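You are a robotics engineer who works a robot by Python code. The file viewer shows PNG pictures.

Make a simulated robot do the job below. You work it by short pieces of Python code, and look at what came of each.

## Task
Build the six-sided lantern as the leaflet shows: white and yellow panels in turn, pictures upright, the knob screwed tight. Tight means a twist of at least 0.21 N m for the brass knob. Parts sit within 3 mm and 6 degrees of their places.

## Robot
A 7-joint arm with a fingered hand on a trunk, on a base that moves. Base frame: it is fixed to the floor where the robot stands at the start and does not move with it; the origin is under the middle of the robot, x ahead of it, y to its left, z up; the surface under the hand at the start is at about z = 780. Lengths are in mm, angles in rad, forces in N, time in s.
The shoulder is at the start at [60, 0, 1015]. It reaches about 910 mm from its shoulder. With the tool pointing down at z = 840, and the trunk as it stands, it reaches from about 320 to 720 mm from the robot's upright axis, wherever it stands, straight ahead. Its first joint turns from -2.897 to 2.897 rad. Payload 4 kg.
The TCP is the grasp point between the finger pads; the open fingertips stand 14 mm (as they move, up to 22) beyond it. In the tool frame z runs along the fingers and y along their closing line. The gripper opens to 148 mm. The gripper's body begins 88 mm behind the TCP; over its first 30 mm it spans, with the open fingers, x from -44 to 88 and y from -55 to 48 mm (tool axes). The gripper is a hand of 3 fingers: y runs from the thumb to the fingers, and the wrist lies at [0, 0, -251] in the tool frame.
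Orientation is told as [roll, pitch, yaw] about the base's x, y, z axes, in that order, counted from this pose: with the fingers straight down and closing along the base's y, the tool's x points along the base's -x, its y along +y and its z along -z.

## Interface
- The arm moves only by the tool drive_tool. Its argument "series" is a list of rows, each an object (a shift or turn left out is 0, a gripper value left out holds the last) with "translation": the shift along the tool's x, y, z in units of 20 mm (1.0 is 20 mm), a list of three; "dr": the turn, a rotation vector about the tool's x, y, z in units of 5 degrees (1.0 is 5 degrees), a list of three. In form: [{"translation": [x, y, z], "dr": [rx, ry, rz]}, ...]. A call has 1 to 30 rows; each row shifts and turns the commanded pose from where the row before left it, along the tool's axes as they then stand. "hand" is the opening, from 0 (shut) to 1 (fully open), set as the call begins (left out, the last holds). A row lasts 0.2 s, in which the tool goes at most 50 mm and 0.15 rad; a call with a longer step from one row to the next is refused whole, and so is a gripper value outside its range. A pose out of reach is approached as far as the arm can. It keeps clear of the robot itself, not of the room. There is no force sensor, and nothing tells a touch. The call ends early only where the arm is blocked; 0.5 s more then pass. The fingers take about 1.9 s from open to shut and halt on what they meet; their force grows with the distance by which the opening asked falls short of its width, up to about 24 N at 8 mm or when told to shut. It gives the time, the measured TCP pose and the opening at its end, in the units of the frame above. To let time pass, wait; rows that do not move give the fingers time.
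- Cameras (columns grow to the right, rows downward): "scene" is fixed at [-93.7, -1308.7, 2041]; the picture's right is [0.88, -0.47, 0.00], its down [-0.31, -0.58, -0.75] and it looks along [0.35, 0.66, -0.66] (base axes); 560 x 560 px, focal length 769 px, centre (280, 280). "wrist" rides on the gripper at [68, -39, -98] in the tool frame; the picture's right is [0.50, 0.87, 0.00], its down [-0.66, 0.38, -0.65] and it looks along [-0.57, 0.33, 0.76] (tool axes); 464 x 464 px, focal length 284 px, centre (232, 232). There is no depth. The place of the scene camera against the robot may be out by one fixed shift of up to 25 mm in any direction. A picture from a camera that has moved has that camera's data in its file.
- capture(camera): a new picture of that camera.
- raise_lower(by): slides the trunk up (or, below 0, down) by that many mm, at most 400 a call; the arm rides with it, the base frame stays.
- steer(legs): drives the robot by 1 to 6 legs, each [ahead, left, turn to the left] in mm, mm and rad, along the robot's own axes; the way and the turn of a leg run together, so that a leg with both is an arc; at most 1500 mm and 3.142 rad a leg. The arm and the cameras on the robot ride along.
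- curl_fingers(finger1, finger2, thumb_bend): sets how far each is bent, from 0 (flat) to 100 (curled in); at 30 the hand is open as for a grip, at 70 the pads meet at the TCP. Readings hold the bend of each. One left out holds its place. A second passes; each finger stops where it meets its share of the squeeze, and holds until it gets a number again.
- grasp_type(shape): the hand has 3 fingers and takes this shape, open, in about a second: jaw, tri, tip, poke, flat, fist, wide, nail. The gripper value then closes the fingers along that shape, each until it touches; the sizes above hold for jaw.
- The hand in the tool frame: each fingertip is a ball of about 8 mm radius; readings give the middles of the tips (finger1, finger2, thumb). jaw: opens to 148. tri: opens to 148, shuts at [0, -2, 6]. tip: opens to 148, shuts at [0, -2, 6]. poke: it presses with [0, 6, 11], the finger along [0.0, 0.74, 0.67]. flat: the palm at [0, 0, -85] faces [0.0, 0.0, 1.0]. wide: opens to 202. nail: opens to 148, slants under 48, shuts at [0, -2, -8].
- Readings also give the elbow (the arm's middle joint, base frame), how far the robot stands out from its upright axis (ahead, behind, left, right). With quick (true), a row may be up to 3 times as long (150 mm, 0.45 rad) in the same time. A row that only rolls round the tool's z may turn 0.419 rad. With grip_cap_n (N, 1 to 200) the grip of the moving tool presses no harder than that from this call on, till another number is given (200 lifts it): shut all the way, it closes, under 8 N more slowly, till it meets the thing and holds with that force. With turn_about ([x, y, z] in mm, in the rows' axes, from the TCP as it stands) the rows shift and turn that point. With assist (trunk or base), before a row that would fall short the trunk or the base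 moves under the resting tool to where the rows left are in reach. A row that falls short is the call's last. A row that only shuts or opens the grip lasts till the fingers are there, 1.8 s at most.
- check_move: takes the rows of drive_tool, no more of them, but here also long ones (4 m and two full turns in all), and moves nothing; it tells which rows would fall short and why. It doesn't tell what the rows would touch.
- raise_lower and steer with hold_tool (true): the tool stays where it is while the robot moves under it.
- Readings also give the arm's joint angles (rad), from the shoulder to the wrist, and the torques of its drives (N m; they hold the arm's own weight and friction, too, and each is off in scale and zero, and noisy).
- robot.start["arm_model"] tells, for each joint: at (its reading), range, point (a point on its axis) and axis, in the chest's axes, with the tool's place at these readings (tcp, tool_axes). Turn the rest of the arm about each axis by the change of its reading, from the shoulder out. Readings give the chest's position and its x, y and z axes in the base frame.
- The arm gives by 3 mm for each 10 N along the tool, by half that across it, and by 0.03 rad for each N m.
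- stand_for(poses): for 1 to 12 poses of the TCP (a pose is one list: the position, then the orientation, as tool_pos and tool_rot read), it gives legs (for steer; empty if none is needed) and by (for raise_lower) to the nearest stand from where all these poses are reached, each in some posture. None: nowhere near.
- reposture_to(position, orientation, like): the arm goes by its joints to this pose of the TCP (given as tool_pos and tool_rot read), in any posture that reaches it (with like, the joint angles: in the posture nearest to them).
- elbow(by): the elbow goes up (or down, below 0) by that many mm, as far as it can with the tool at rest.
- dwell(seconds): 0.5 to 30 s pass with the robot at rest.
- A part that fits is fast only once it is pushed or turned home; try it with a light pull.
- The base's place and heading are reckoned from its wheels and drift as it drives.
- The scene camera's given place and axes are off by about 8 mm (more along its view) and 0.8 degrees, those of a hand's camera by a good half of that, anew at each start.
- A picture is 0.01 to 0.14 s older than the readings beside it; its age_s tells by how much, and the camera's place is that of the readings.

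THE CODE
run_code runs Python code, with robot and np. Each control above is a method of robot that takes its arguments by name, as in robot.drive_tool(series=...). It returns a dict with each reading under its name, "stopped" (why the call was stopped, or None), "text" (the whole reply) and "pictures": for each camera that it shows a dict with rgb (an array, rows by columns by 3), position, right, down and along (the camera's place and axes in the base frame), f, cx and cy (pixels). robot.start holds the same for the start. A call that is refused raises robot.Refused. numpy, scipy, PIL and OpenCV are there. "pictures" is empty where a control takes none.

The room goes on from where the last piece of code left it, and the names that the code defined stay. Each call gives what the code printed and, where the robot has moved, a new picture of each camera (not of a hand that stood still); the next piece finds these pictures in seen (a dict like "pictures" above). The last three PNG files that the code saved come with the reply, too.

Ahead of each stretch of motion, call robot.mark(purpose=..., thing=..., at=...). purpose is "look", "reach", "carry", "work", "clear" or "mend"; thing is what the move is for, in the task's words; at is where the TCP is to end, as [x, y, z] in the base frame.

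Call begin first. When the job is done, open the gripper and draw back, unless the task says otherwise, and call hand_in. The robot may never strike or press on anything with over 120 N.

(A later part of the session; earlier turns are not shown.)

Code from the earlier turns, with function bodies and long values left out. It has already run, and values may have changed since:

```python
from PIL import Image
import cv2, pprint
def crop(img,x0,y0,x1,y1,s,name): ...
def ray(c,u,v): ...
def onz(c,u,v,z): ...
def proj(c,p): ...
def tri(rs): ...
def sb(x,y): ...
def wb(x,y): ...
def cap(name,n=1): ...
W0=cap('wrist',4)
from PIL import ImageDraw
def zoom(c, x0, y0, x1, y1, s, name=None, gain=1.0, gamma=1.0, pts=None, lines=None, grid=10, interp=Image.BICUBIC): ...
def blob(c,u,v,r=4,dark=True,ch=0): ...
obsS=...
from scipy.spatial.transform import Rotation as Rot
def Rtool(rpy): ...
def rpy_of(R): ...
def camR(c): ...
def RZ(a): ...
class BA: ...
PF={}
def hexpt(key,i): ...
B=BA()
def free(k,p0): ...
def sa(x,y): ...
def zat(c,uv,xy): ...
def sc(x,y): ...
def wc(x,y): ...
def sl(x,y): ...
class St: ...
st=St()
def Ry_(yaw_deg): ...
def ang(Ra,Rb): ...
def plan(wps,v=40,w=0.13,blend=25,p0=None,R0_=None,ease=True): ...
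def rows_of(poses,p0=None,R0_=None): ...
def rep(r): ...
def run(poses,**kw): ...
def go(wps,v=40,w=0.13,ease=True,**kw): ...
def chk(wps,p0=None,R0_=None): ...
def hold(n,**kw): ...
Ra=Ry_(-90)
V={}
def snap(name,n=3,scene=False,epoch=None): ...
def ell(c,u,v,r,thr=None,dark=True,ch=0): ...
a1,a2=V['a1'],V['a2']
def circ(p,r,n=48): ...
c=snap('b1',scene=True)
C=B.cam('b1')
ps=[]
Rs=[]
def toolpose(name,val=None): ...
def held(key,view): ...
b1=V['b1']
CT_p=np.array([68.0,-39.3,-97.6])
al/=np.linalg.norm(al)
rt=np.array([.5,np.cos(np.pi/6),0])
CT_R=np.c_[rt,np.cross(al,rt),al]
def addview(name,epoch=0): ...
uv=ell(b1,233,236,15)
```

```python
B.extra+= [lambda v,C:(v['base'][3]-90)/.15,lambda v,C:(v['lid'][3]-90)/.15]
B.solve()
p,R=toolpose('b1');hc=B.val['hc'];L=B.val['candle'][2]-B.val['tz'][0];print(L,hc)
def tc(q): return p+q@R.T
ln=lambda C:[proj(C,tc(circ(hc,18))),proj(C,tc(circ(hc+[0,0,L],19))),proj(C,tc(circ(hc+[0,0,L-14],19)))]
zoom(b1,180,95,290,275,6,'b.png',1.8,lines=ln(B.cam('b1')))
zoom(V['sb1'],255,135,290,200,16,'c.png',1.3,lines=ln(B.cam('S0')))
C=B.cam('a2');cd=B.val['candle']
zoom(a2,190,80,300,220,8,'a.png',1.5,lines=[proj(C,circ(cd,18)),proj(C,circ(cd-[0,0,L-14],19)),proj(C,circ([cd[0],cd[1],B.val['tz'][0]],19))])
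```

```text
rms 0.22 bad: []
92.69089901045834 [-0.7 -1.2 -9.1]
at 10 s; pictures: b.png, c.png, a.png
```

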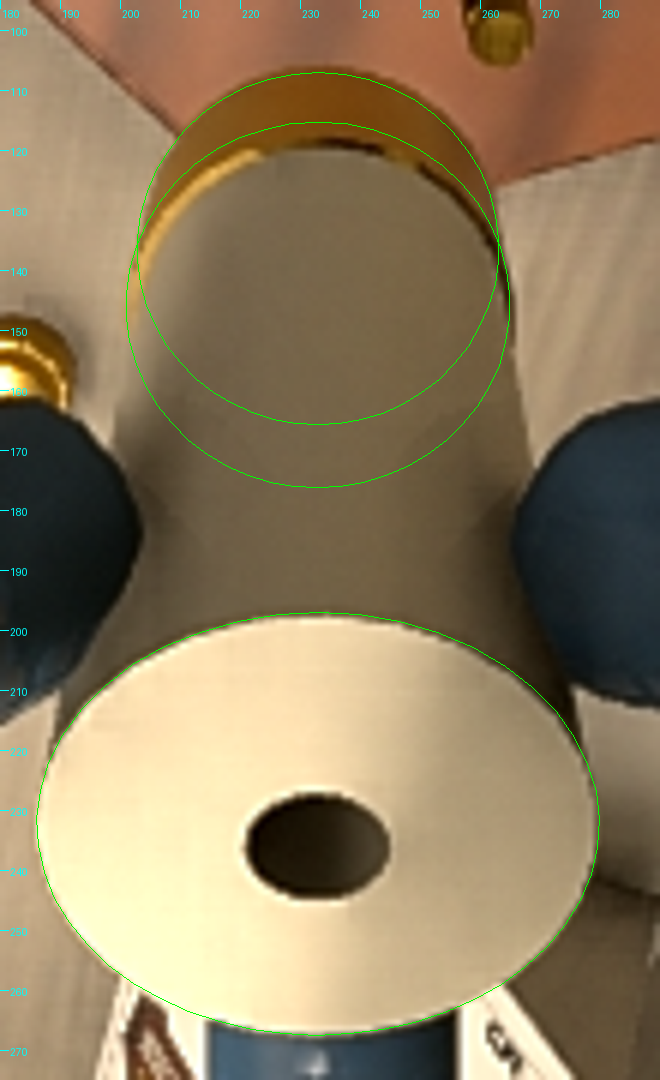

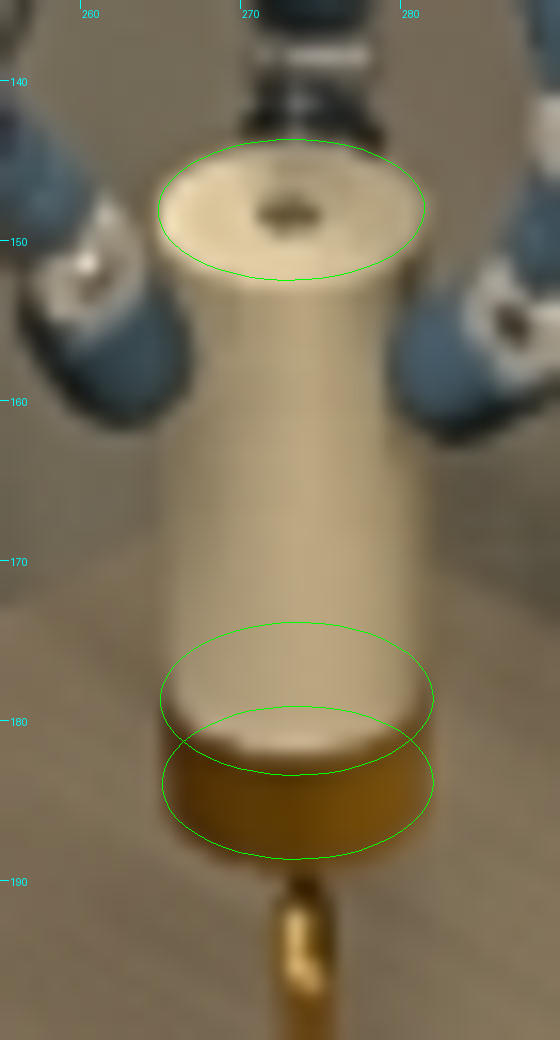

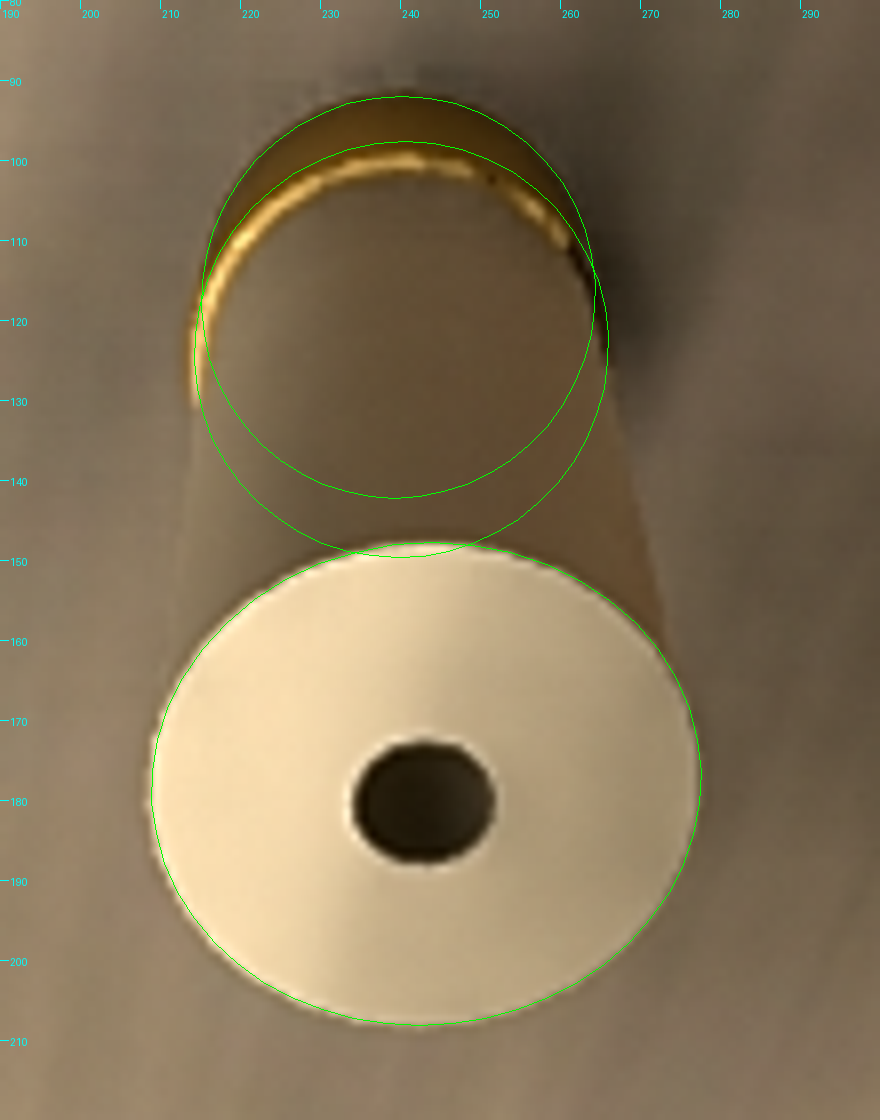

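```python
hb=np.array([-0.4,-1.4,83.6]);p,R=toolpose('b1');bot=p+R@hb;rod=B.pt('rodtop');print(bot,rod,p-st.p)
tg=st.p+(rod+[0,0,5]-bot)
go([(tg+[0,0,12],Ra),(tg,Ra,12)],v=25)
c=snap('b2',scene=True);addview('b2')
C=B.cam('b2')
for k in('h0','h2','h3'): B.see('b2',k,ell(c,*proj(C,B.pt(k)),7),.3)
B.see('b2',held('hc','b2'),ell(c,233,236,15),.3);B.see('S0',held('hc','b2'),blob(V['sb2'],*proj(B.cam('S0'),B.pt('hc@b2')),3),.3)
B.solve();p,R=toolpose('b2');print(p+R@hb,B.pt('rodtop'))
zoom(V['sb2'],255,145,295,210,14,'c.png',1.3,lines=[proj(B.cam('S0'),tc(circ(hb,19)))])
```

```text
[ 555.   -41.2 1056.7] [ 567.2  -20.3 1022.2] [0.5 1.5 0.3]
t 11.0 pos [568.8, -21.5, 1110.3] rot [-0.001, 0.0, -1.569] err [ 0.6 -0.4 -0.2] deg [-0.0, 0.06, 0.1] w 33.2 stopped None
   q [-0.396, 0.592, -0.852, 0.991, 0.436, 1.719, -0.293] tq [-0.8, -14.71, -2.88, -5.78, -0.06, 0.04, 0.05] chestz 1014.6
rms 0.21 bad: []
[ 566.6  -22.  1026.5] [ 567.2  -20.4 1022.1]
at 11 s; pictures: scene, wrist, c.png
```

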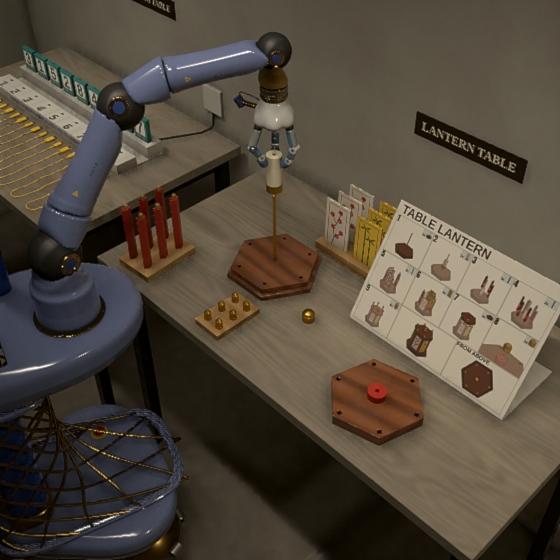

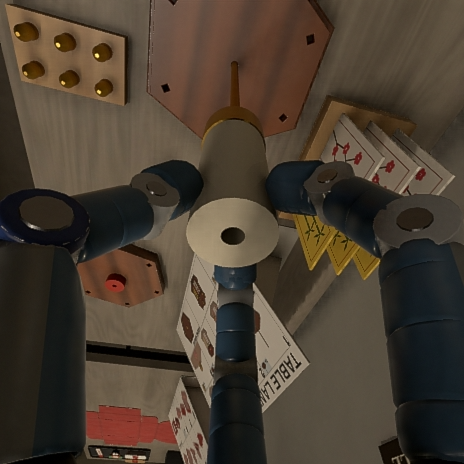

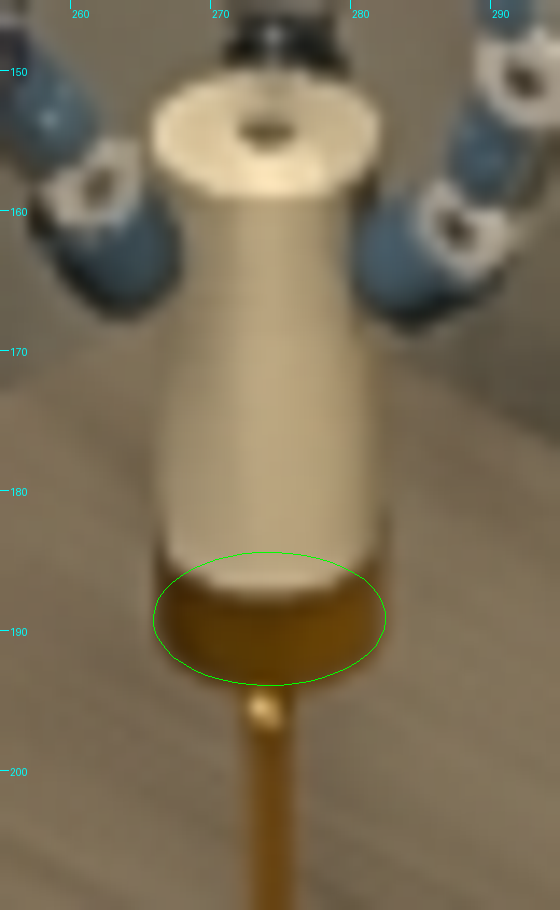

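```python
p0=st.p+[0.6,1.3,0]
go([(p0+[0,0,-1],Ra,3),(p0+[0,0,-12],Ra,6),(p0+[0,0,-30],Ra,12)])
c=snap('b3');addview('b3');print(ell(c,233,236,15))
C=B.cam('b3')
for k in('h0','h2','h3'): uv=ell(c,*proj(C,B.pt(k)),7); print(uv,proj(C,B.pt(k))); B.see('b3',k,uv,.3)
B.solve();p,R=toolpose('b3');print(p+R@hb,B.pt('rodtop'))
```

```text
t 12.4 pos [568.3, -19.2, 1079.9] rot [-0.001, 0.0, -1.569] err [-0.5  0.6 -0.6] deg [-0.0, 0.06, 0.1] w 33.2 stopped None
   q [-0.435, 0.581, -0.845, 1.112, 0.422, 1.616, -0.3] tq [-0.66, -14.59, -2.81, -5.93, -0.08, 0.06, 0.07] chestz 1014.6
(233.0, 236.15)
(160.1, 96.46) [159.8  96.8]
(284.96, 127.36) [284.8 127.8]
(314.9, 45.01) [314.7  45.4]
rms 0.21 bad: []
[567.  -19.9 995.6] [ 567.2  -20.3 1022. ]
at 12 s; pictures: scene, wrist
```

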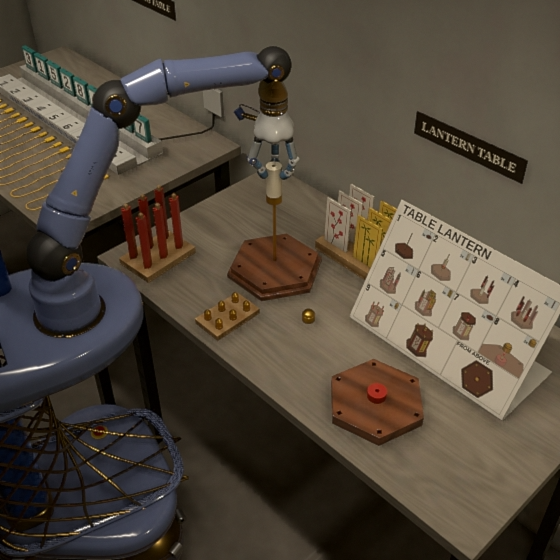

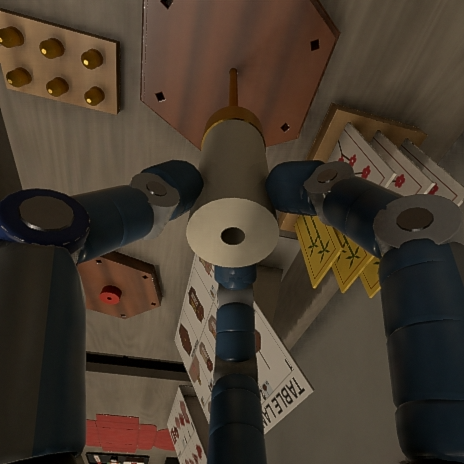

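```python
piv=np.array([-0.6,-1.3,6.0]); w0=st.p+Ra@piv
def tilt(deg): return Rot.from_rotvec([0,np.radians(-deg),0]).as_matrix()@Ra
def at(z,deg): R=tilt(deg); return (np.array([w0[0],w0[1],z])-R@piv,R)
go([at(1020,0),at(982,17.5),at(945,35),at(915,35)+(20,)],v=30,w=0.1,grip_cap_n=3)
c=snap('b4',scene=True);addview('b4')
print(st.last['fingertips'])
zoom(V['sb4'],220,160,330,300,8,'c.png',1.3)
```

```text
t 15.0 pos [564.7, -21.6, 919.5] rot [0.608, -0.003, -1.573] err [-0.4 -1.8 -1.2] deg [-0.17, 0.16, -0.13] w 33.9 stopped None
   q [-0.443, 0.265, -0.559, 2.152, 0.846, 0.223, -0.834] tq [0.07, -9.85, -1.05, -7.1, 0.28, -1.07, 0.07] chestz 1014.7
[[21.7, 11.9, 6.7], [-21.1, 12.6, 6.2], [0.2, -26.2, 5.7]]
at 15 s; pictures: scene, wrist, c.png
```

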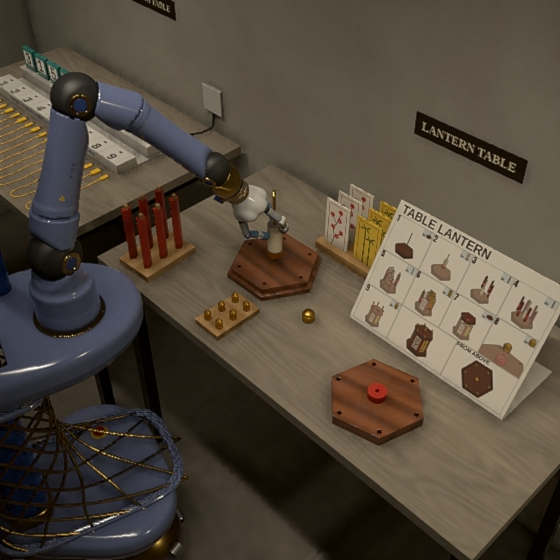

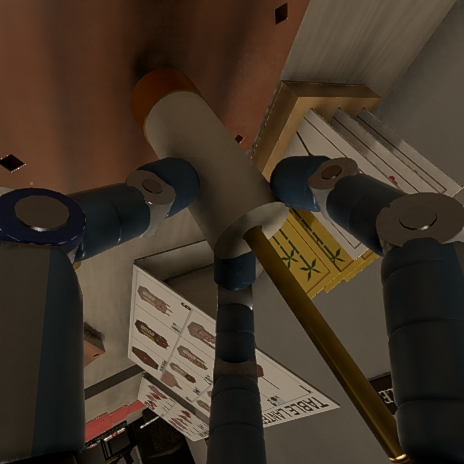

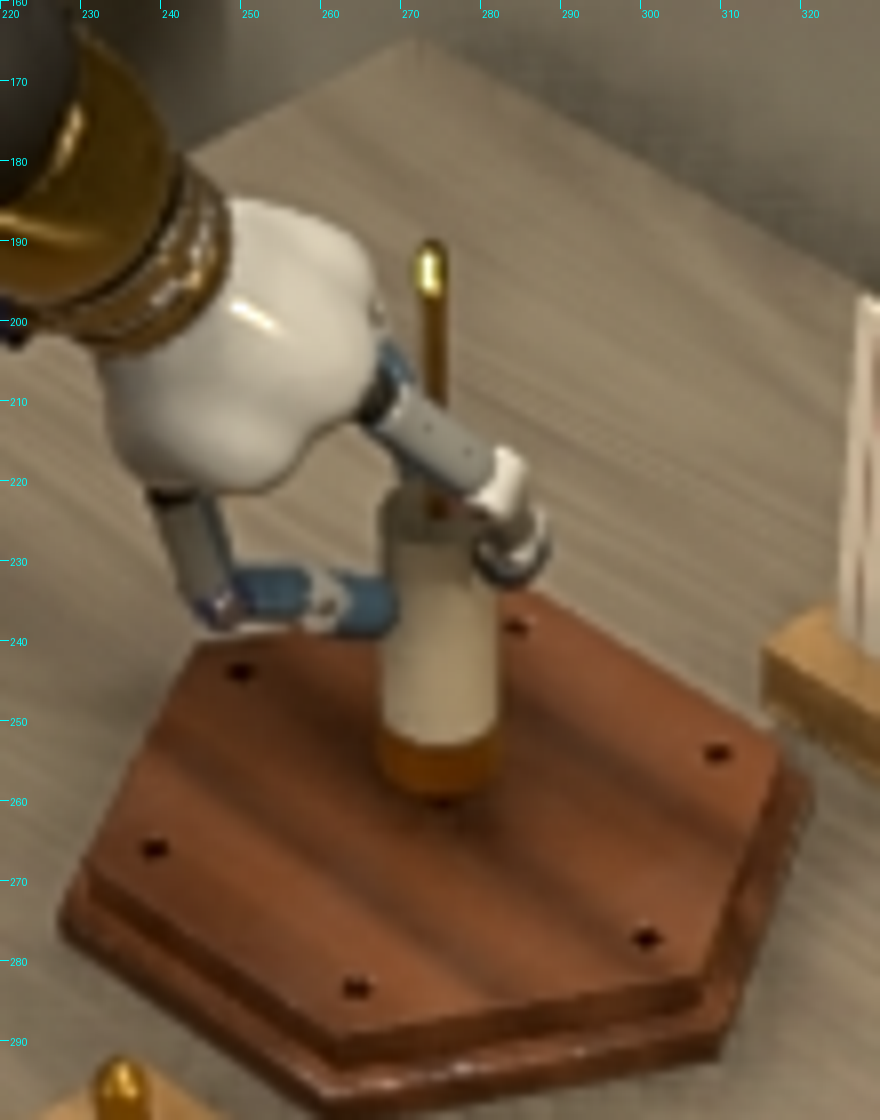

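```python
c=V['b4'];C=B.cam('b4')
for k in('h1','h3'): uv=ell(c,*proj(C,B.pt(k)),14); print(uv,proj(C,B.pt(k)))
go([at(895,35)],v=10)
c=snap('b5',scene=True);addview('b5')
zoom(V['sb5'],250,210,300,280,12,'c.png',1.3,lines=[proj(B.cam('S0'),circ(B.val['base'][:3],19))])
C=B.cam('b5');zoom(c,0,0,464,464,2,'a.png',1.8,pts=[proj(C,B.pt('h%d'%i)) for i in range(6)],lines=[proj(C,circ(B.val['base'][:3],19))],grid=50)
```

```text
(137.71, 198.89) [144.1 194.3]
Traceback (most recent call last):
  File "code20", line 3, in <module>
    for k in('h1','h3'): uv=ell(c,*proj(C,B.pt(k)),14); print(uv,proj(C,B.pt(k)))
                            ~~~^^^^^^^^^^^^^^^^^^^^^^^
  File "code10", line 4, in ell
    w=cv2.resize(w,None,fx=8,fy=8,interpolation=cv2.INTER_CUBIC)
cv2.error: OpenCV(4.12.0) /io/opencv/modules/imgproc/src/resize.cpp:4208: error: (-215:Assertion failed) !ssize.empty() in function 'resize'
at 15 s; pictures: none, as the robot has not moved
```

```python
def ell(c,u,v,r,thr=None,dark=True,ch=0):
    pad=40;a=np.pad(c['rgbf'][:,:,ch],pad,mode='edge'); R=int(r)+3; i,j=int(v),int(u); w=a[i-R+pad:i+R+1+pad,j-R+pad:j+R+1+pad]
    w=cv2.resize(w,None,fx=8,fy=8,interpolation=cv2.INTER_CUBIC)
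    Y,X=np.mgrid[:w.shape[0],:w.shape[1]]; X=(X+.5)/8+j-R; Y=(Y+.5)/8+i-R; D=np.hypot(X-u,Y-v)
    bg=np.median(w[(D>r)&(D<r+2)]); fg=np.percentile(w[D<r],5 if dark else 95)
    t=thr if thr is not None else bg+(fg-bg)*0.4
    m=((w<t) if dark else (w>t))&(D<r+1)
    n,lab,stt,cen=cv2.connectedComponentsWithStats(m.astype(np.uint8)); k=1+np.argmax(stt[1:,4]); m=lab==k
    return (round(float(X[m].mean()),2),round(float(Y[m].mean()),2))
go([at(895,35)],v=10)
c=snap('b5',scene=True);addview('b5')
zoom(V['sb5'],250,210,300,280,12,'c.png',1.3,lines=[proj(B.cam('S0'),circ(B.val['base'][:3],19))])
for n in('b4','b5'):
    C=B.cam(n);zoom(V[n],0,0,464,300,3,n+'.png',1.8,pts=[proj(C,B.pt('h%d'%i)) for i in range(6)],lines=[proj(C,circ(B.val['base'][:3],19))],grid=50)
```

```text
t 16.1 pos [562.7, -20.2, 902.3] rot [0.61, -0.002, -1.572] err [-2.4 -0.4  1.6] deg [-0.11, 0.05, -0.07] w 34.2 stopped None
   q [-0.34, 0.295, -0.443, 2.173, 1.051, 0.171, -1.042] tq [-0.58, -8.21, -0.11, -4.88, 0.18, -0.27, 0.08] chestz 1015.0
at 16 s; pictures: scene, wrist, c.png, b4.png, b5.png
```

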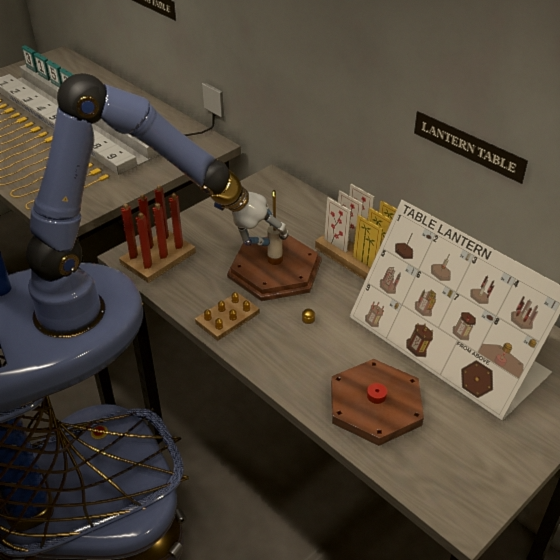

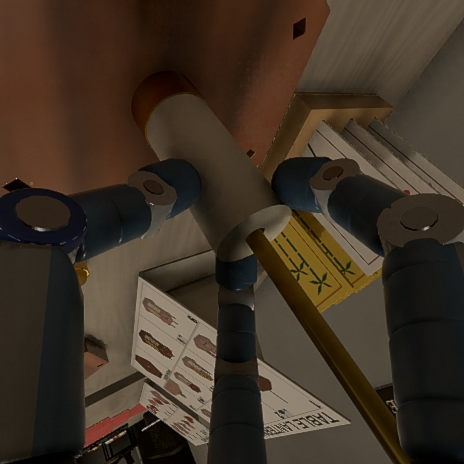

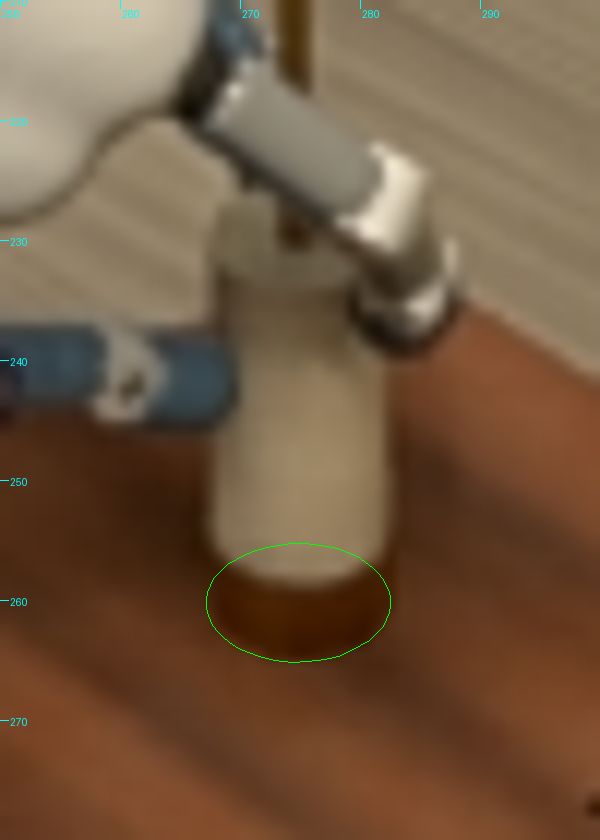

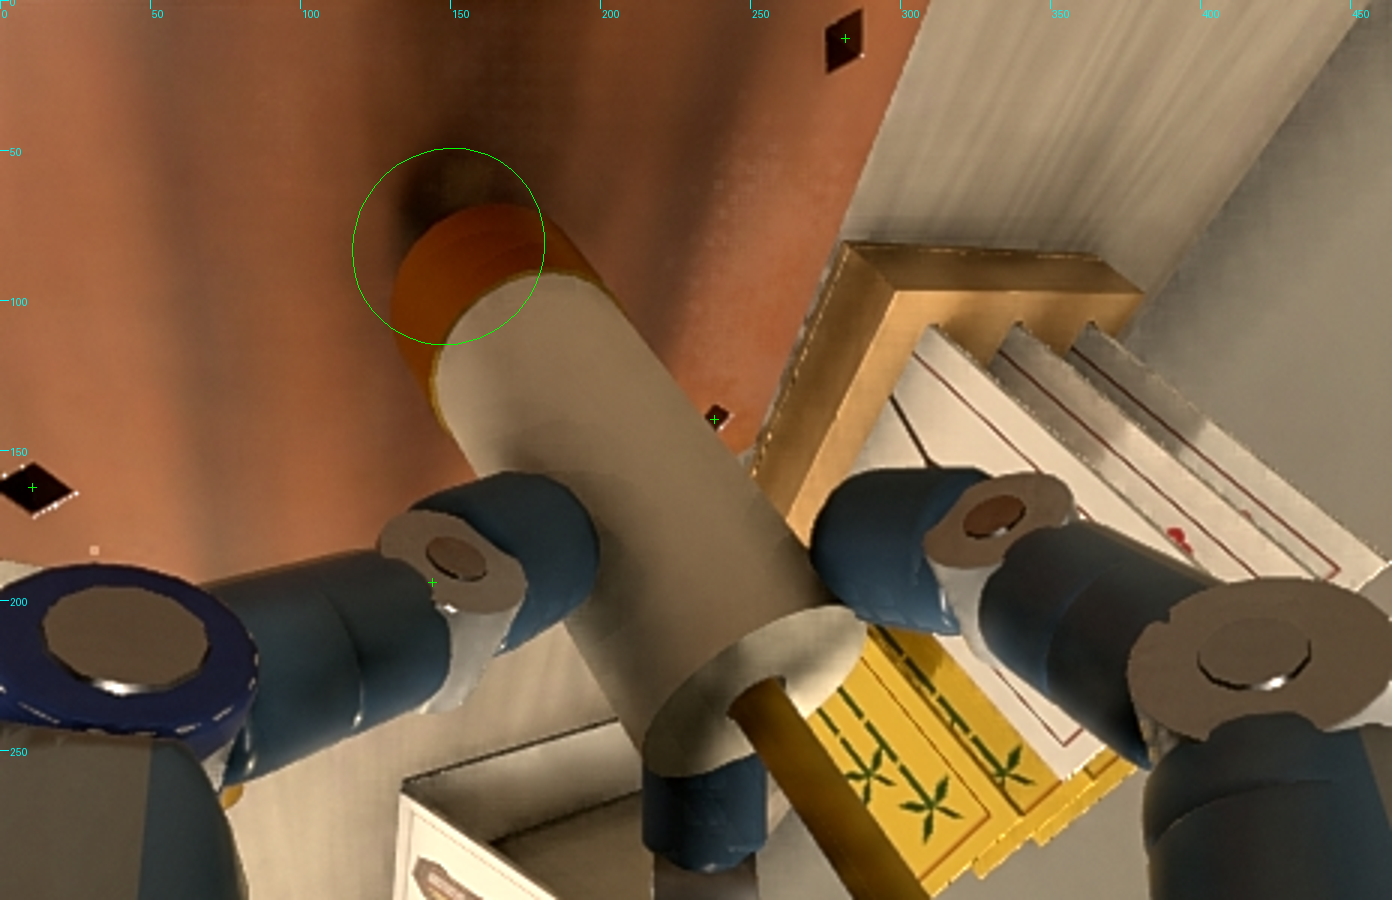

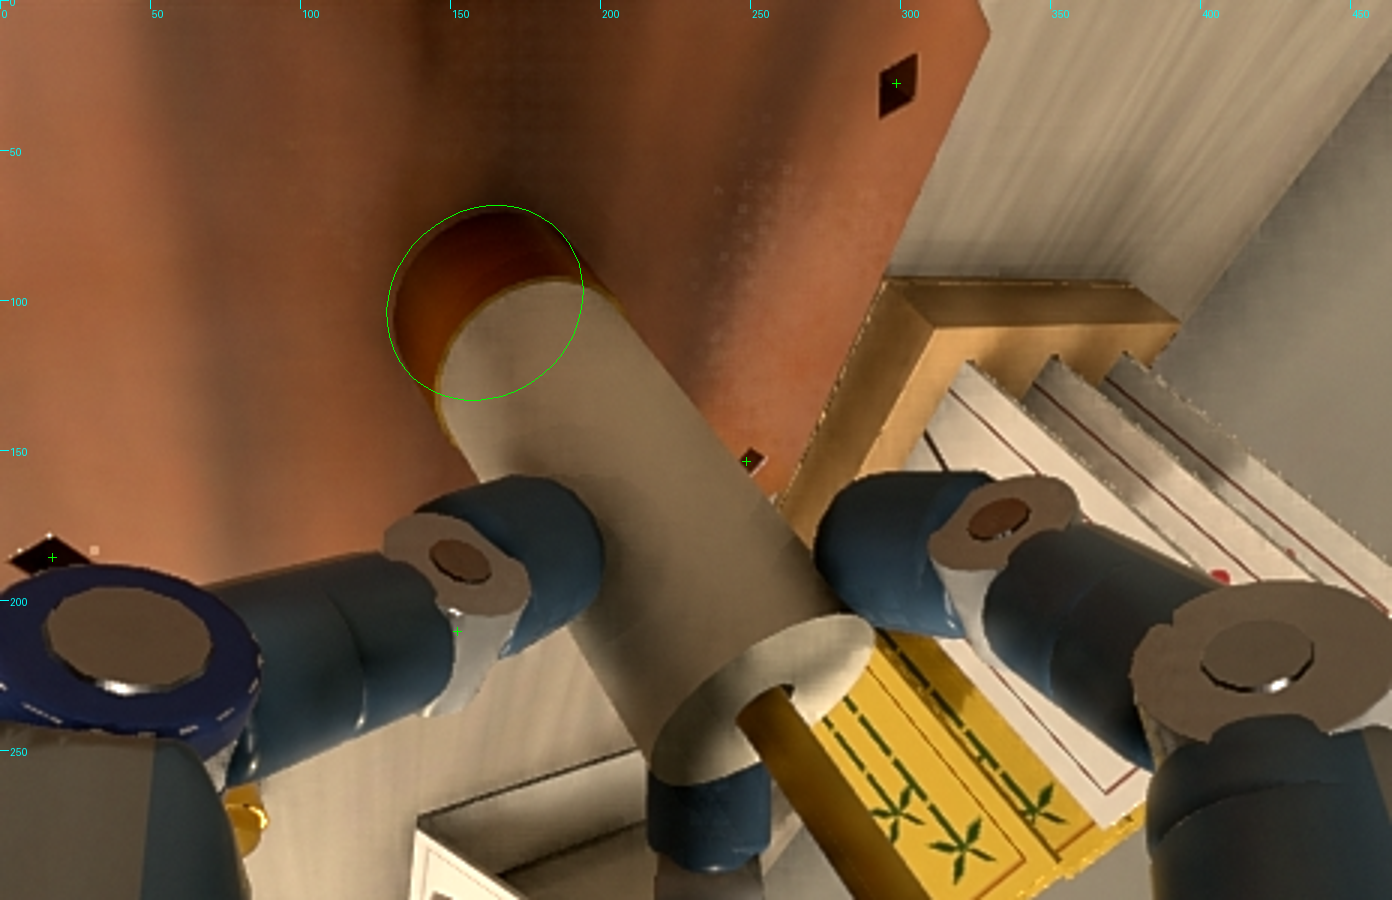

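```python
c=V['b4'];C=B.cam('b4')
for k in('h0','h3'): B.see('b4',k,ell(c,*proj(C,B.pt(k)),17 if k=='h0' else 13),.8)
B.see('b4','h2',(238.7,139),.7)
B.see('b5','h3',ell(V['b5'],299,28,13),.5);B.see('b5','h2',(250.5,153.5),.7)
robot.mark(purpose='clear',thing='candle',at=[510,-20,975])
hold(1,hand=0.42,grip_cap_n=200)
pb=st.p-st.R[:,2]*90
go([(pb,st.R)],v=35)
robot.mark(purpose='reach',thing='post',at=[381,166,935])
go([([440,70,1030],tilt(10)),([383,166,1010],Ra)],v=40)
c=snap('p1',scene=True);addview('p1')
zoom(c,60,0,400,300,4,'a.png',1.8,grid=20)
```

```text
t 17.6 pos [565.0, -19.1, 898.8] rot [0.612, 0.002, -1.572] err [-0.1  0.7 -1.9] deg [0.11, -0.07, -0.07] w 63.6 stopped None
   q [-0.326, 0.298, -0.426, 2.169, 1.066, 0.166, -1.058] tq [-0.33, -10.5, -0.91, -5.4, 0.08, -0.2, 0.09] chestz 1014.6
t 19.0 pos [513.3, -21.0, 973.6] rot [0.612, 0.002, -1.571] err [-0.2 -1.2 -0.8] deg [0.11, -0.07, -0.01] w 63.1 stopped None
   q [-0.948, -0.012, -1.007, 2.251, 0.093, 0.286, -0.143] tq [0.06, -3.35, 0.34, -6.5, 0.09, -0.45, 0.06] chestz 1014.6
t 21.1 pos [382.6, 166.6, 1010.5] rot [0.001, 0.0, -1.573] err [-0.4  0.6  0.5] deg [-0.0, -0.06, -0.13] w 63.1 stopped None
   q [-1.094, 0.047, -0.637, 1.92, 0.03, 1.183, 0.449] tq [0.04, -6.7, -0.45, -5.86, 0.06, 0.04, 0.05] chestz 1014.6
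at 21 s; pictures: scene, wrist, a.png
```

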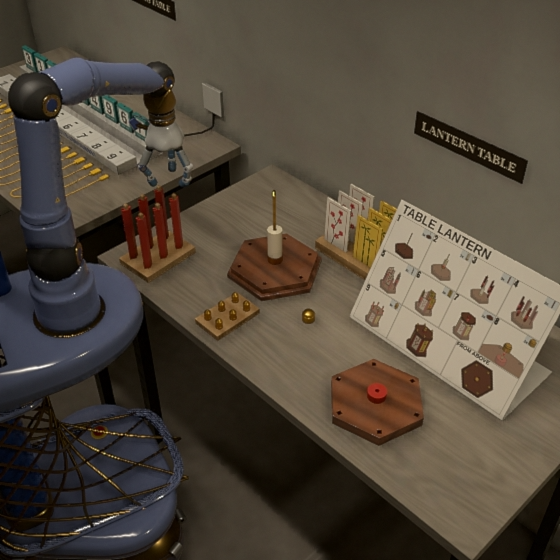

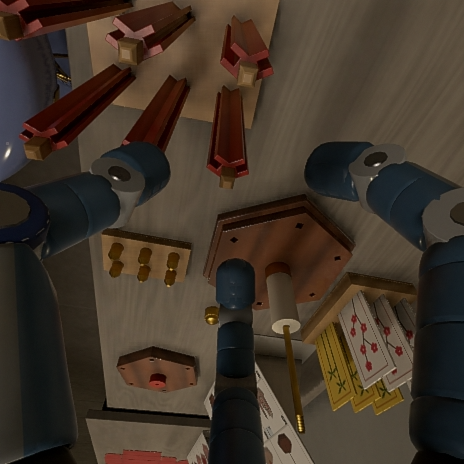

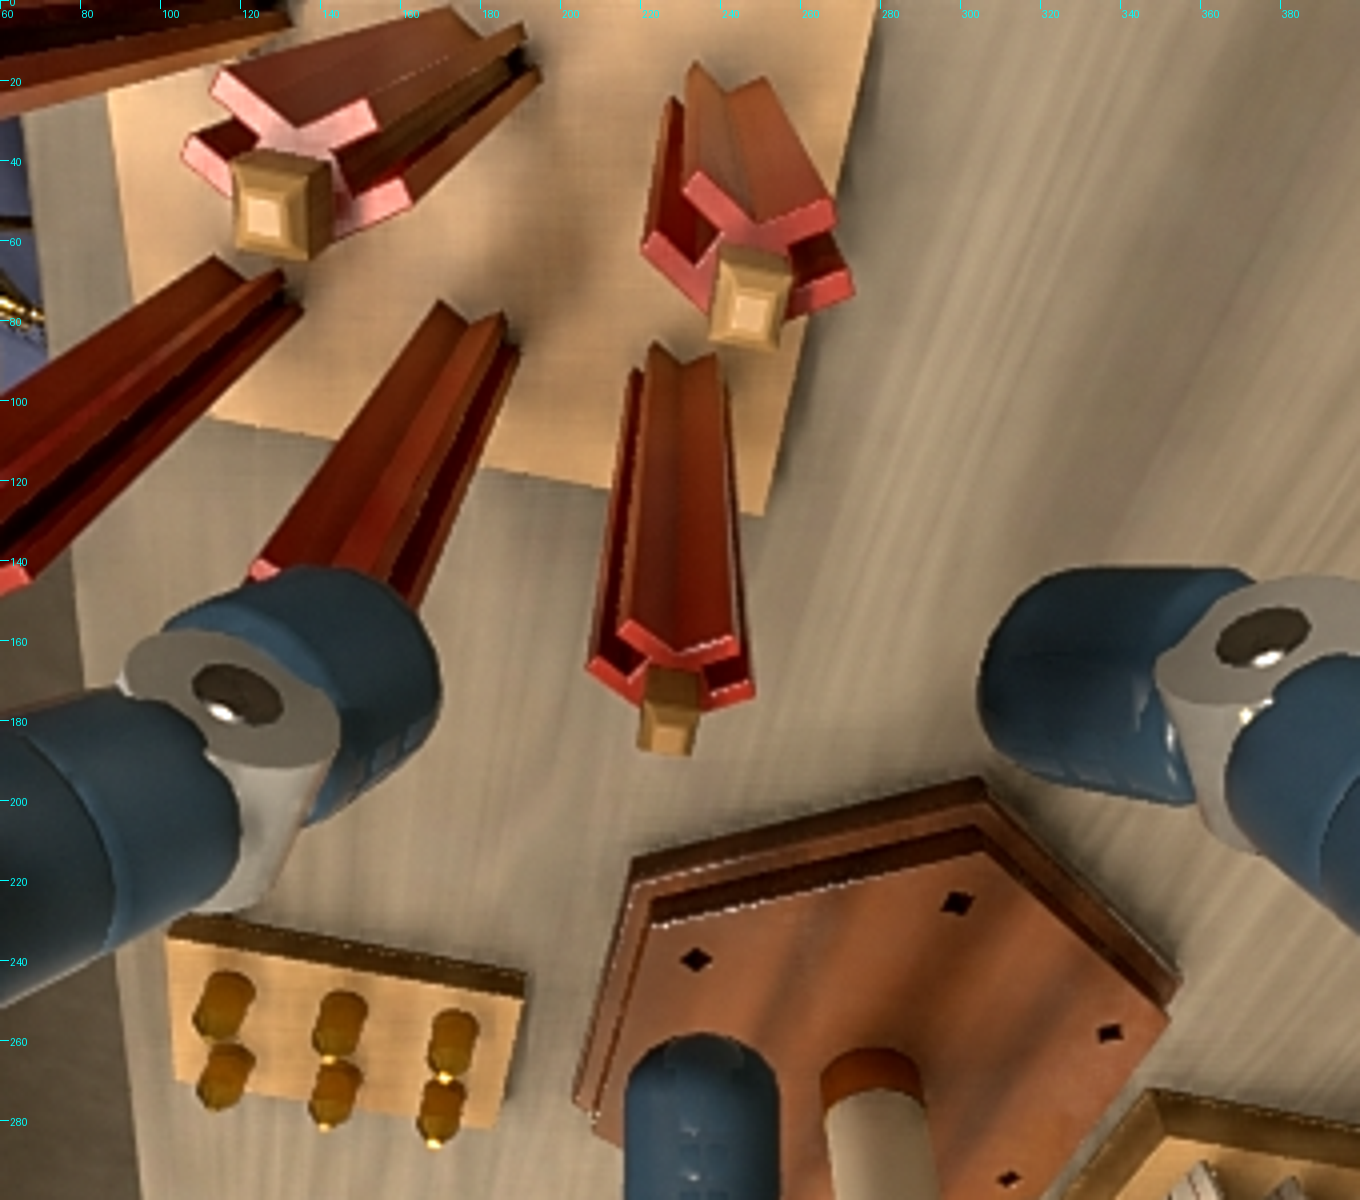

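```python
c=V['p1'];C=B.cam('p1')
for k in('h2','h3','h4','h5'): uv=ell(c,*proj(C,B.pt(k)),6); print(k,uv,proj(C,B.pt(k))); B.see('p1',k,uv,.3)
B.see('p1','rodtop',(301.3,431.5),1)
for i in range(6): print(i,blob(V['sp1'],*obsS['h%d'%i],3),obsS['h%d'%i])
B.solve();B.show('W','S','base','tz','rodz')
def ortho(c,C,cen,half,z,s,rot=0,gain=1.8,name=None,lines=None,pts=None,tick=5):
    n=int(2*half*s); g=(np.arange(n)+.5)/s-half; X,Y=np.meshgrid(g,-g); ca,sa_=np.cos(rot),np.sin(rot)
    Pw=np.stack([cen[0]+ca*X-sa_*Y,cen[1]+sa_*X+ca*Y,np.full_like(X,z)],-1); uv=proj(C,Pw)-.5
    im=cv2.remap(c['rgbf'].astype(np.float32),uv[...,0].astype(np.float32),uv[...,1].astype(np.float32),cv2.INTER_CUBIC)
    im=Image.fromarray(np.clip(im*gain,0,255).astype(np.uint8)); d=ImageDraw.Draw(im)
    for t in np.arange(-(half//tick)*tick,half,tick):
        d.line([((t+half)*s,0),((t+half)*s,8)],fill=(0,255,255));d.text(((t+half)*s+2,8),'%g'%t,fill=(0,255,255))
        d.line([(0,(half-t)*s),(8,(half-t)*s)],fill=(0,255,255));d.text((10,(half-t)*s-4),'%g'%t,fill=(0,255,255))
    for L in lines or []: d.line([((x+half)*s,(half-y)*s) for x,y in L],fill=(0,255,0))
    for x,y in (pts if pts is not None else []):
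        X,Y=(x+half)*s,(half-y)*s; d.line([(X-4,Y),(X+4,Y)],fill=(0,255,0)); d.line([(X,Y-4),(X,Y+4)],fill=(0,255,0))
    if name: im.save(name)
    return im
zoom(V['sp1'],112,180,202,285,11,'a.png',1.6)
zoom(c,200,30,290,200,7,'b.png',1.8)
zoom(c,0,0,170,170,7,'c.png',1.8)
```

```text
h2 (312.17, 294.69) [313.1 295.1]
h3 (337.46, 258.29) [338.5 258.6]
h4 (299.53, 225.89) [300.3 226.1]
h5 (234.0, 239.96) [234.9 240.4]
0 (np.float64(264.53), np.float64(283.76)) (np.float64(264.53), np.float64(283.76))
1 (np.float64(300.79), np.float64(277.45)) (np.float64(300.8), np.float64(277.44))
2 (np.float64(309.72), np.float64(254.21)) (np.float64(309.68), np.float64(254.19))
3 (np.float64(284.47), np.float64(238.54)) (np.float64(284.53), np.float64(238.44))
4 (np.float64(250.26), np.float64(243.97)) (np.float64(250.32), np.float64(243.97))
5 (np.float64(239.35), np.float64(266.2)) (np.float64(239.35), np.float64(266.21))
rms 0.28 bad: []
W [-1.9007, -0.0234, 8.1714, -0.0011, -0.0002, -0.0048] +- [0.5687, 0.7207, 0.7935, 0.0012, 0.0014, 0.0016]
S [2.5328, 11.6384, -3.8892, -0.0013, -0.0059, -0.0013] +- [4.0808, 4.1148, 2.8409, 0.0022, 0.0023, 0.0015]
base [566.7766, -20.3758, 813.4656, 89.9466, -2.3257] +- [0.5829, 0.544, 0.8808, 0.1083, 0.0019]
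tz [781.5445] +- [1.3336]
rodz [1021.8091] +- [1.0378]
at 21 s; pictures: a.png, b.png, c.png
```

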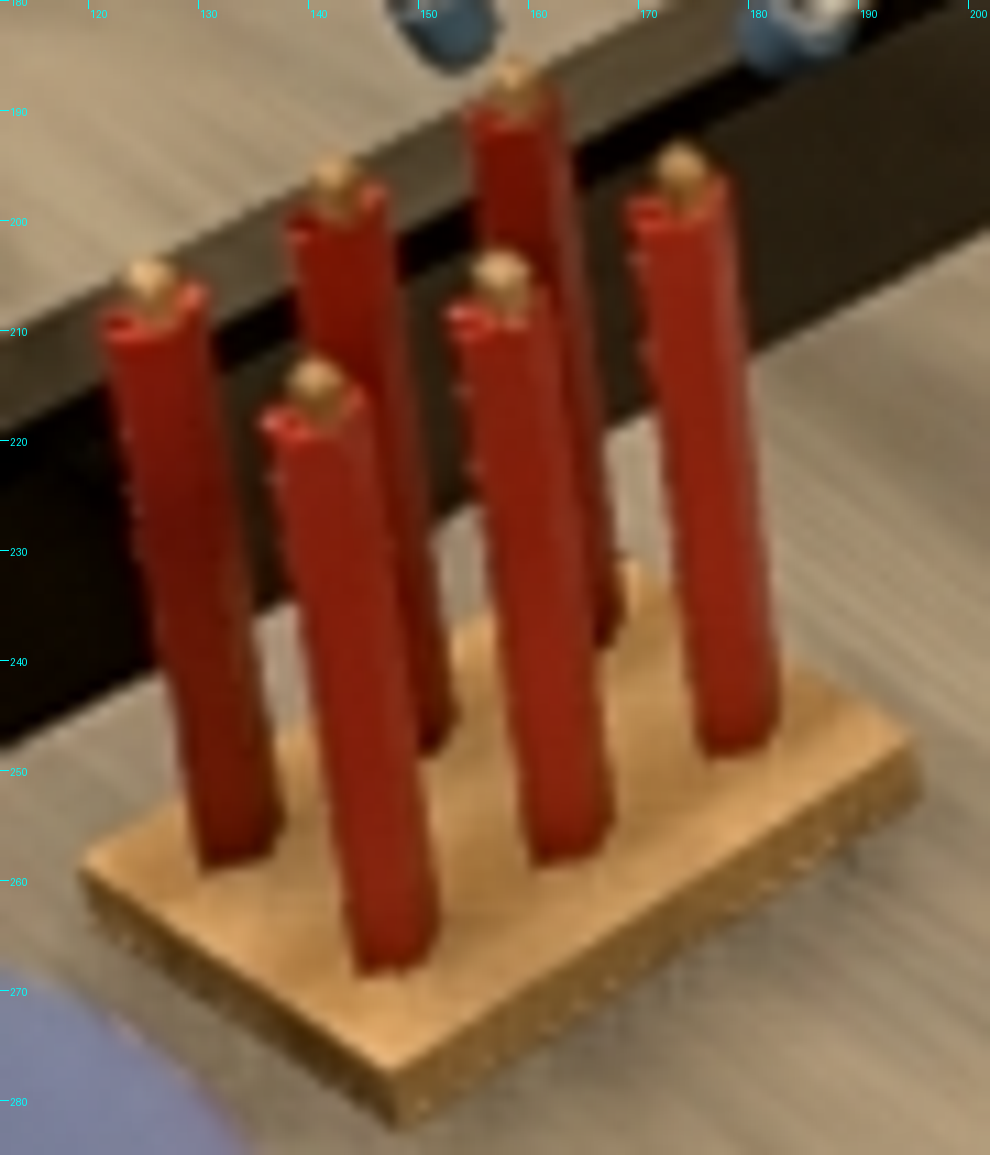

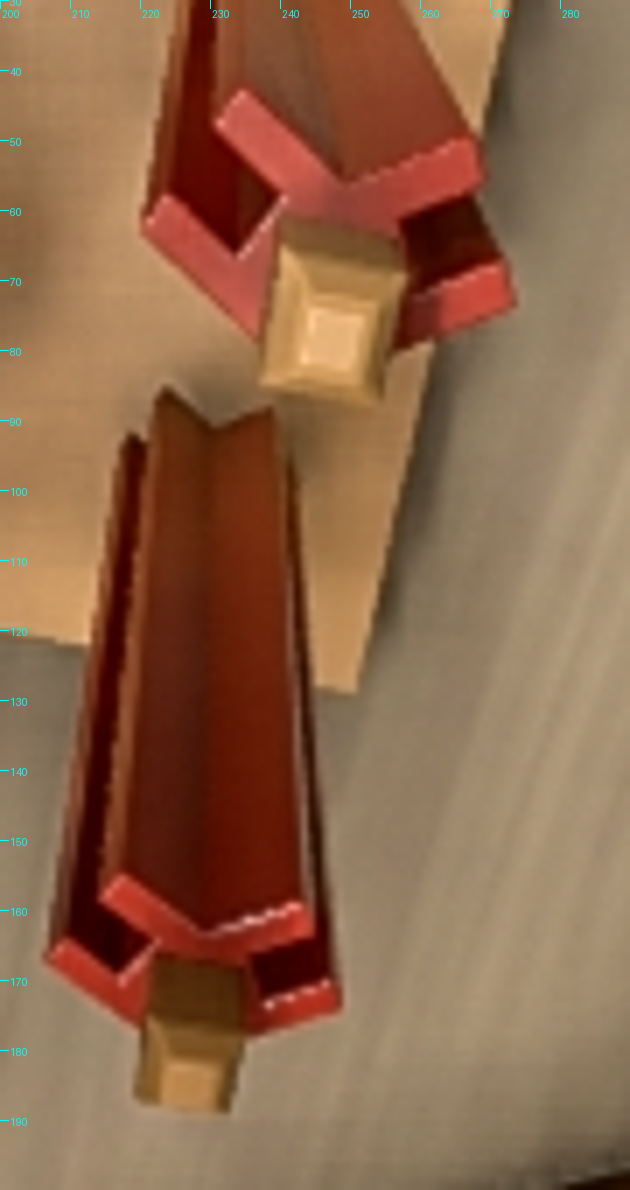

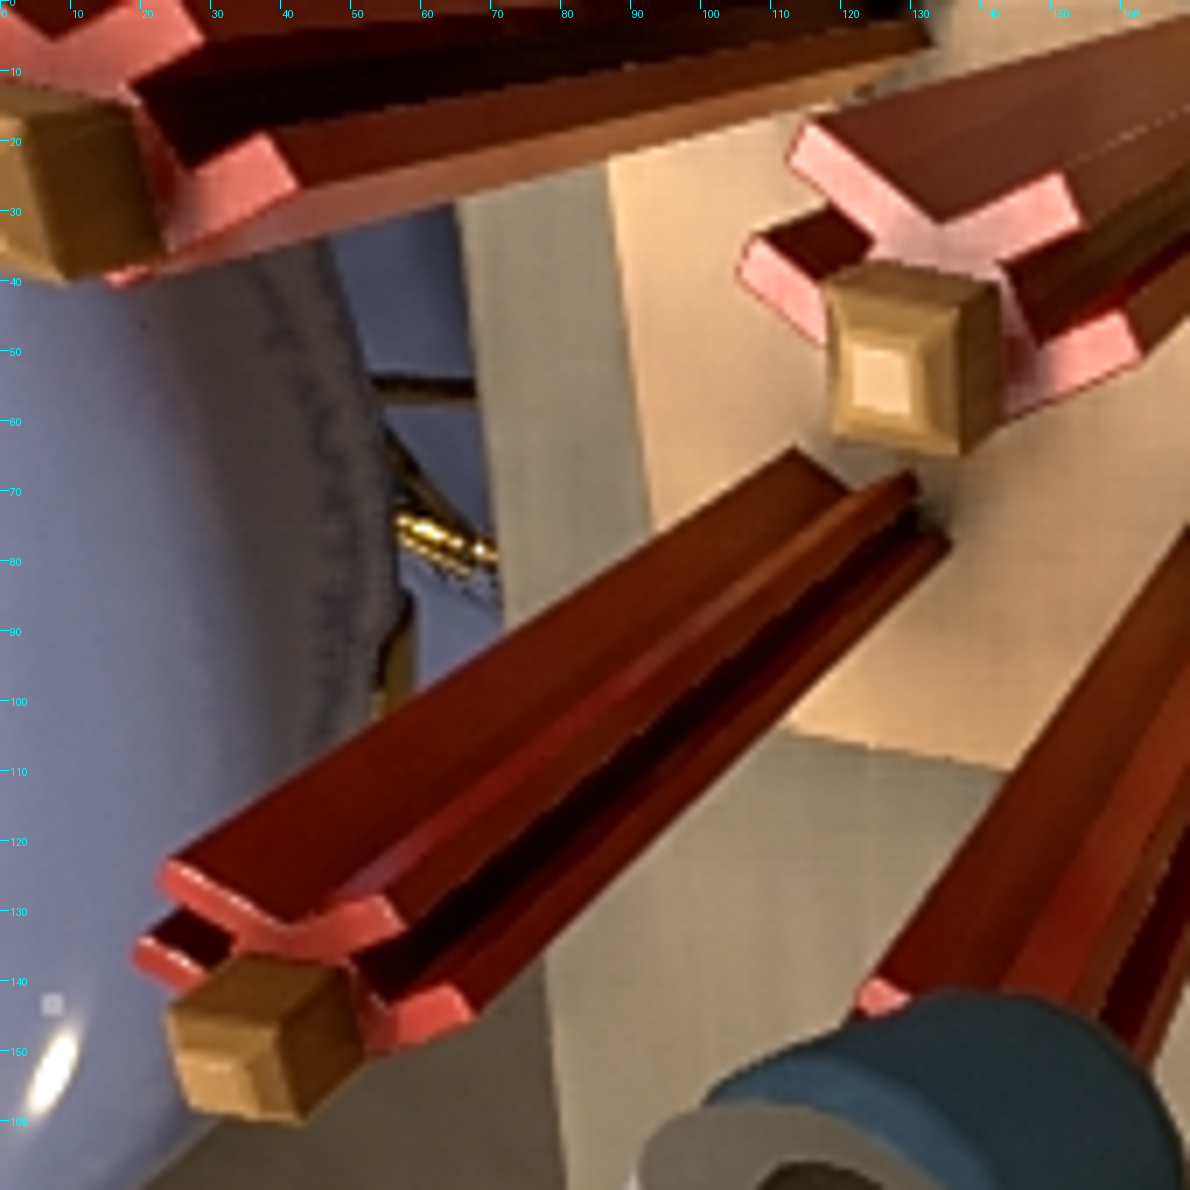

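```python
# post frame: y = inward (concave side), x = to the right of it; origin at peg centre
def secpt(sec,name):
    s1,s0,g,t,oy=sec; side=-1 if name[0]=='L' else 1
    a=np.array([side*np.sin(np.pi/3),.5]); n=np.array([-side*.5,np.sin(np.pi/3)])
    d={'ii':s1*a+t*n,'ig':s1*a+g*n,'og':s1*a-g*n,'oo':s1*a-t*n,'gi':s0*a+g*n,'go':s0*a-g*n,'v':np.array([0,t/np.sin(np.pi/3)]),'a':np.array([0,-t/np.sin(np.pi/3)])}[name[1:]]
    return d+[0,oy]
def rackxy(v,i):
    x,y,th,du,dv=v['rack']; return np.array([x,y])+RZ(th)[:2,:2]@[-(i//2)*du,(i%2)*dv]
def rpt(i,name,lev):
    k='P%d_%s_%s'%(i,name,lev)
    def f(v):
        th=v['rack'][2]; q=rackxy(v,i)+v['pd%d'%i][:2]*(lev!='foot')
        if name: q=q+RZ(th+v['pd%d'%i][2])[:2,:2]@secpt(v['sec'],name)
        return np.r_[q,v['pz'][{'tip':0,'top':1,'foot':2}[lev]]]
    PF[k]=f;return k
B.add('rack',[381,166,0.29,52,55]);B.add('pz',[958,945,794]);B.add('sec',[11,4,2,4.5,0],[100,100,100,100,2])
for i in range(6): B.add('pd%d'%i,[0,0,0],[.5,.5,.01])
for i,uv in {0:(226.7,185.3),1:(246.3,78.3),3:(125.7,54),4:(30.5,155)}.items(): B.see('p1',rpt(i,'','tip'),uv,.5)
for i,uv in enumerate([(173.6,194.1),(158.5,186.2),(157.3,203.9),(142.3,195.2),(140.5,213.4),(125.5,204.6)]): B.see('S0',rpt(i,'','tip'),uv,.6)
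zb=lambda x,y:(200+x/7,30+y/7); zc=lambda x,y:(x/7,y/7)
for nm,p in {'Lii':(242,87),'Lig':(214,124),'Log':(165,193),'Loo':(140,228),'Lv':(347,182),'Lgi':(286,197),'Lgo':(238,258),'Rii':(472,137),'Rig':(486,186),'Rog':(503,258),'Roo':(518,307),'Rgi':(399,221)}.items(): B.see('p1',rpt(1,nm,'top'),zb(*p),.5)
for nm,p in {'Lii':(120,873),'Lig':(98,896),'Log':(65,938),'Loo':(43,962),'Lv':(203,932),'Rii':(303,900),'Rig':(314,933),'Rog':(331,980),'Roo':(342,1010),'Rgi':(246,956),'Rgo':(264,1000)}.items(): B.see('p1',rpt(0,nm,'top'),zb(*p),.5)
for nm,p in {'Lii':(165,386),'Lv':(213,428),'Rii':(272,407)}.items(): B.see('p1',rpt(0,nm,'foot'),zb(*p),.5)
for nm,p in {'Lii':(808,117),'Lig':(786,160),'Log':(755,232),'Loo':(735,272),'Lv':(940,222),'Rii':(1062,171),'Rig':(1084,226),'Rog':(1121,309),'Roo':(1143,360),'Rgi':(1000,264),'Rgo':(1035,346)}.items(): B.see('p1',rpt(3,nm,'top'),zc(*p),.5)
for nm,p in {'Lii':(172,856),'Lv':(294,926),'Rii':(385,895),'Rig':(407,930),'Rog':(455,982),'Roo':(477,1018),'Loo':(131,962)}.items(): B.see('p1',rpt(4,nm,'top'),zc(*p),.6)
for nm,p in {'Lii':(795,447),'Rii':(912,467),'Roo':(952,545)}.items(): B.see('p1',rpt(4,nm,'foot'),zc(*p),.6)
for nm,p in {'Rii':(263,132),'Roo':(301,187),'Rgo':(187,167)}.items():
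    if nm!='Rii': B.see('p1',rpt(5,nm,'top'),zc(*p),.7)
B.see('p1',rpt(5,'Rog','top'),zc(267,132),.7);B.see('p1',rpt(5,'Lv','top'),zc(56,40),.7)
B.see('S0',rpt(4,'Loo','foot'),(144.3,268.3),.6);B.see('S0',rpt(2,'Loo','foot'),(160.2,258.5),.6);B.see('S0',rpt(0,'Loo','foot'),(175.4,248.6),.6)
B.solve();B.show('rack','pz','sec','pd0','pd1','pd3','pd4','pd5','W','base')
names=['Lv','Lii','Lig','Lgi','Lgo','Log','Loo','La','Roo','Rog','Rgo','Rgi','Rig','Rii','Lv']
def outline(): return np.array([secpt(B.val['sec'],n) for n in names])
print(outline())
ortho(V['p1'],B.cam('p1'),B.pt('P1__tip'),16,B.val['pz'][1],24,B.val['rack'][2],name='a.png',lines=[outline()])
ortho(V['p1'],B.cam('p1'),B.pt('P1__tip'),16,B.val['pz'][0]-4,24,B.val['rack'][2],name='b.png',tick=2)
ortho(V['b4'],B.cam('b4'),B.pt('h3'),12,B.val['base'][2],24,B.val['base'][4],name='c.png',tick=2)
```

```text
rms 0.29 bad: [('p1', 'P1__tip', [1.3, 0.3])]
rack [383.5786, 153.767, 0.3491, 51.7722, 54.8737] +- [0.7263, 0.6812, 0.0031, 0.2455, 0.4063]
pz [964.1241, 949.9598, 801.1925] +- [1.0442, 1.074, 1.3433]
sec [11.837, 5.7298, 2.3426, 5.3295, -0.1031] +- [0.0712, 0.1034, 0.0508, 0.058, 0.1544]
pd0 [0.1278, -0.0446, 0.002] +- [0.2636, 0.3085, 0.007]
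pd1 [0.0609, 0.0113, -0.0011] +- [0.2937, 0.3059, 0.0059]
pd3 [-0.1402, -0.0713, -0.0044] +- [0.2345, 0.2909, 0.0056]
pd4 [0.0264, -0.2553, -0.0029] +- [0.2818, 0.3293, 0.0076]
pd5 [-0.1862, -0.0353, -0.0023] +- [0.3067, 0.3385, 0.0093]
W [-1.816, 0.0257, 8.2371, -0.0011, -0.0004, -0.0051] +- [0.5671, 0.7134, 0.7829, 0.0011, 0.0014, 0.0015]
base [566.7904, -20.4157, 813.5365, 89.9323, -2.3256] +- [0.5665, 0.5405, 0.8739, 0.1081, 0.0018]
[[  0.    6.1]
 [ -7.6  10.4]
 [ -9.1   7.8]
 [ -3.8   4.8]
 [ -6.1   0.7]
 [-11.4   3.8]
 [-12.9   1.2]
 [  0.   -6.3]
 [ 12.9   1.2]
 [ 11.4   3.8]
 [  6.1   0.7]
 [  3.8   4.8]
 [  9.1   7.8]
 [  7.6  10.4]
 [  0.    6.1]]
at 21 s; pictures: a.png, b.png, c.png
```

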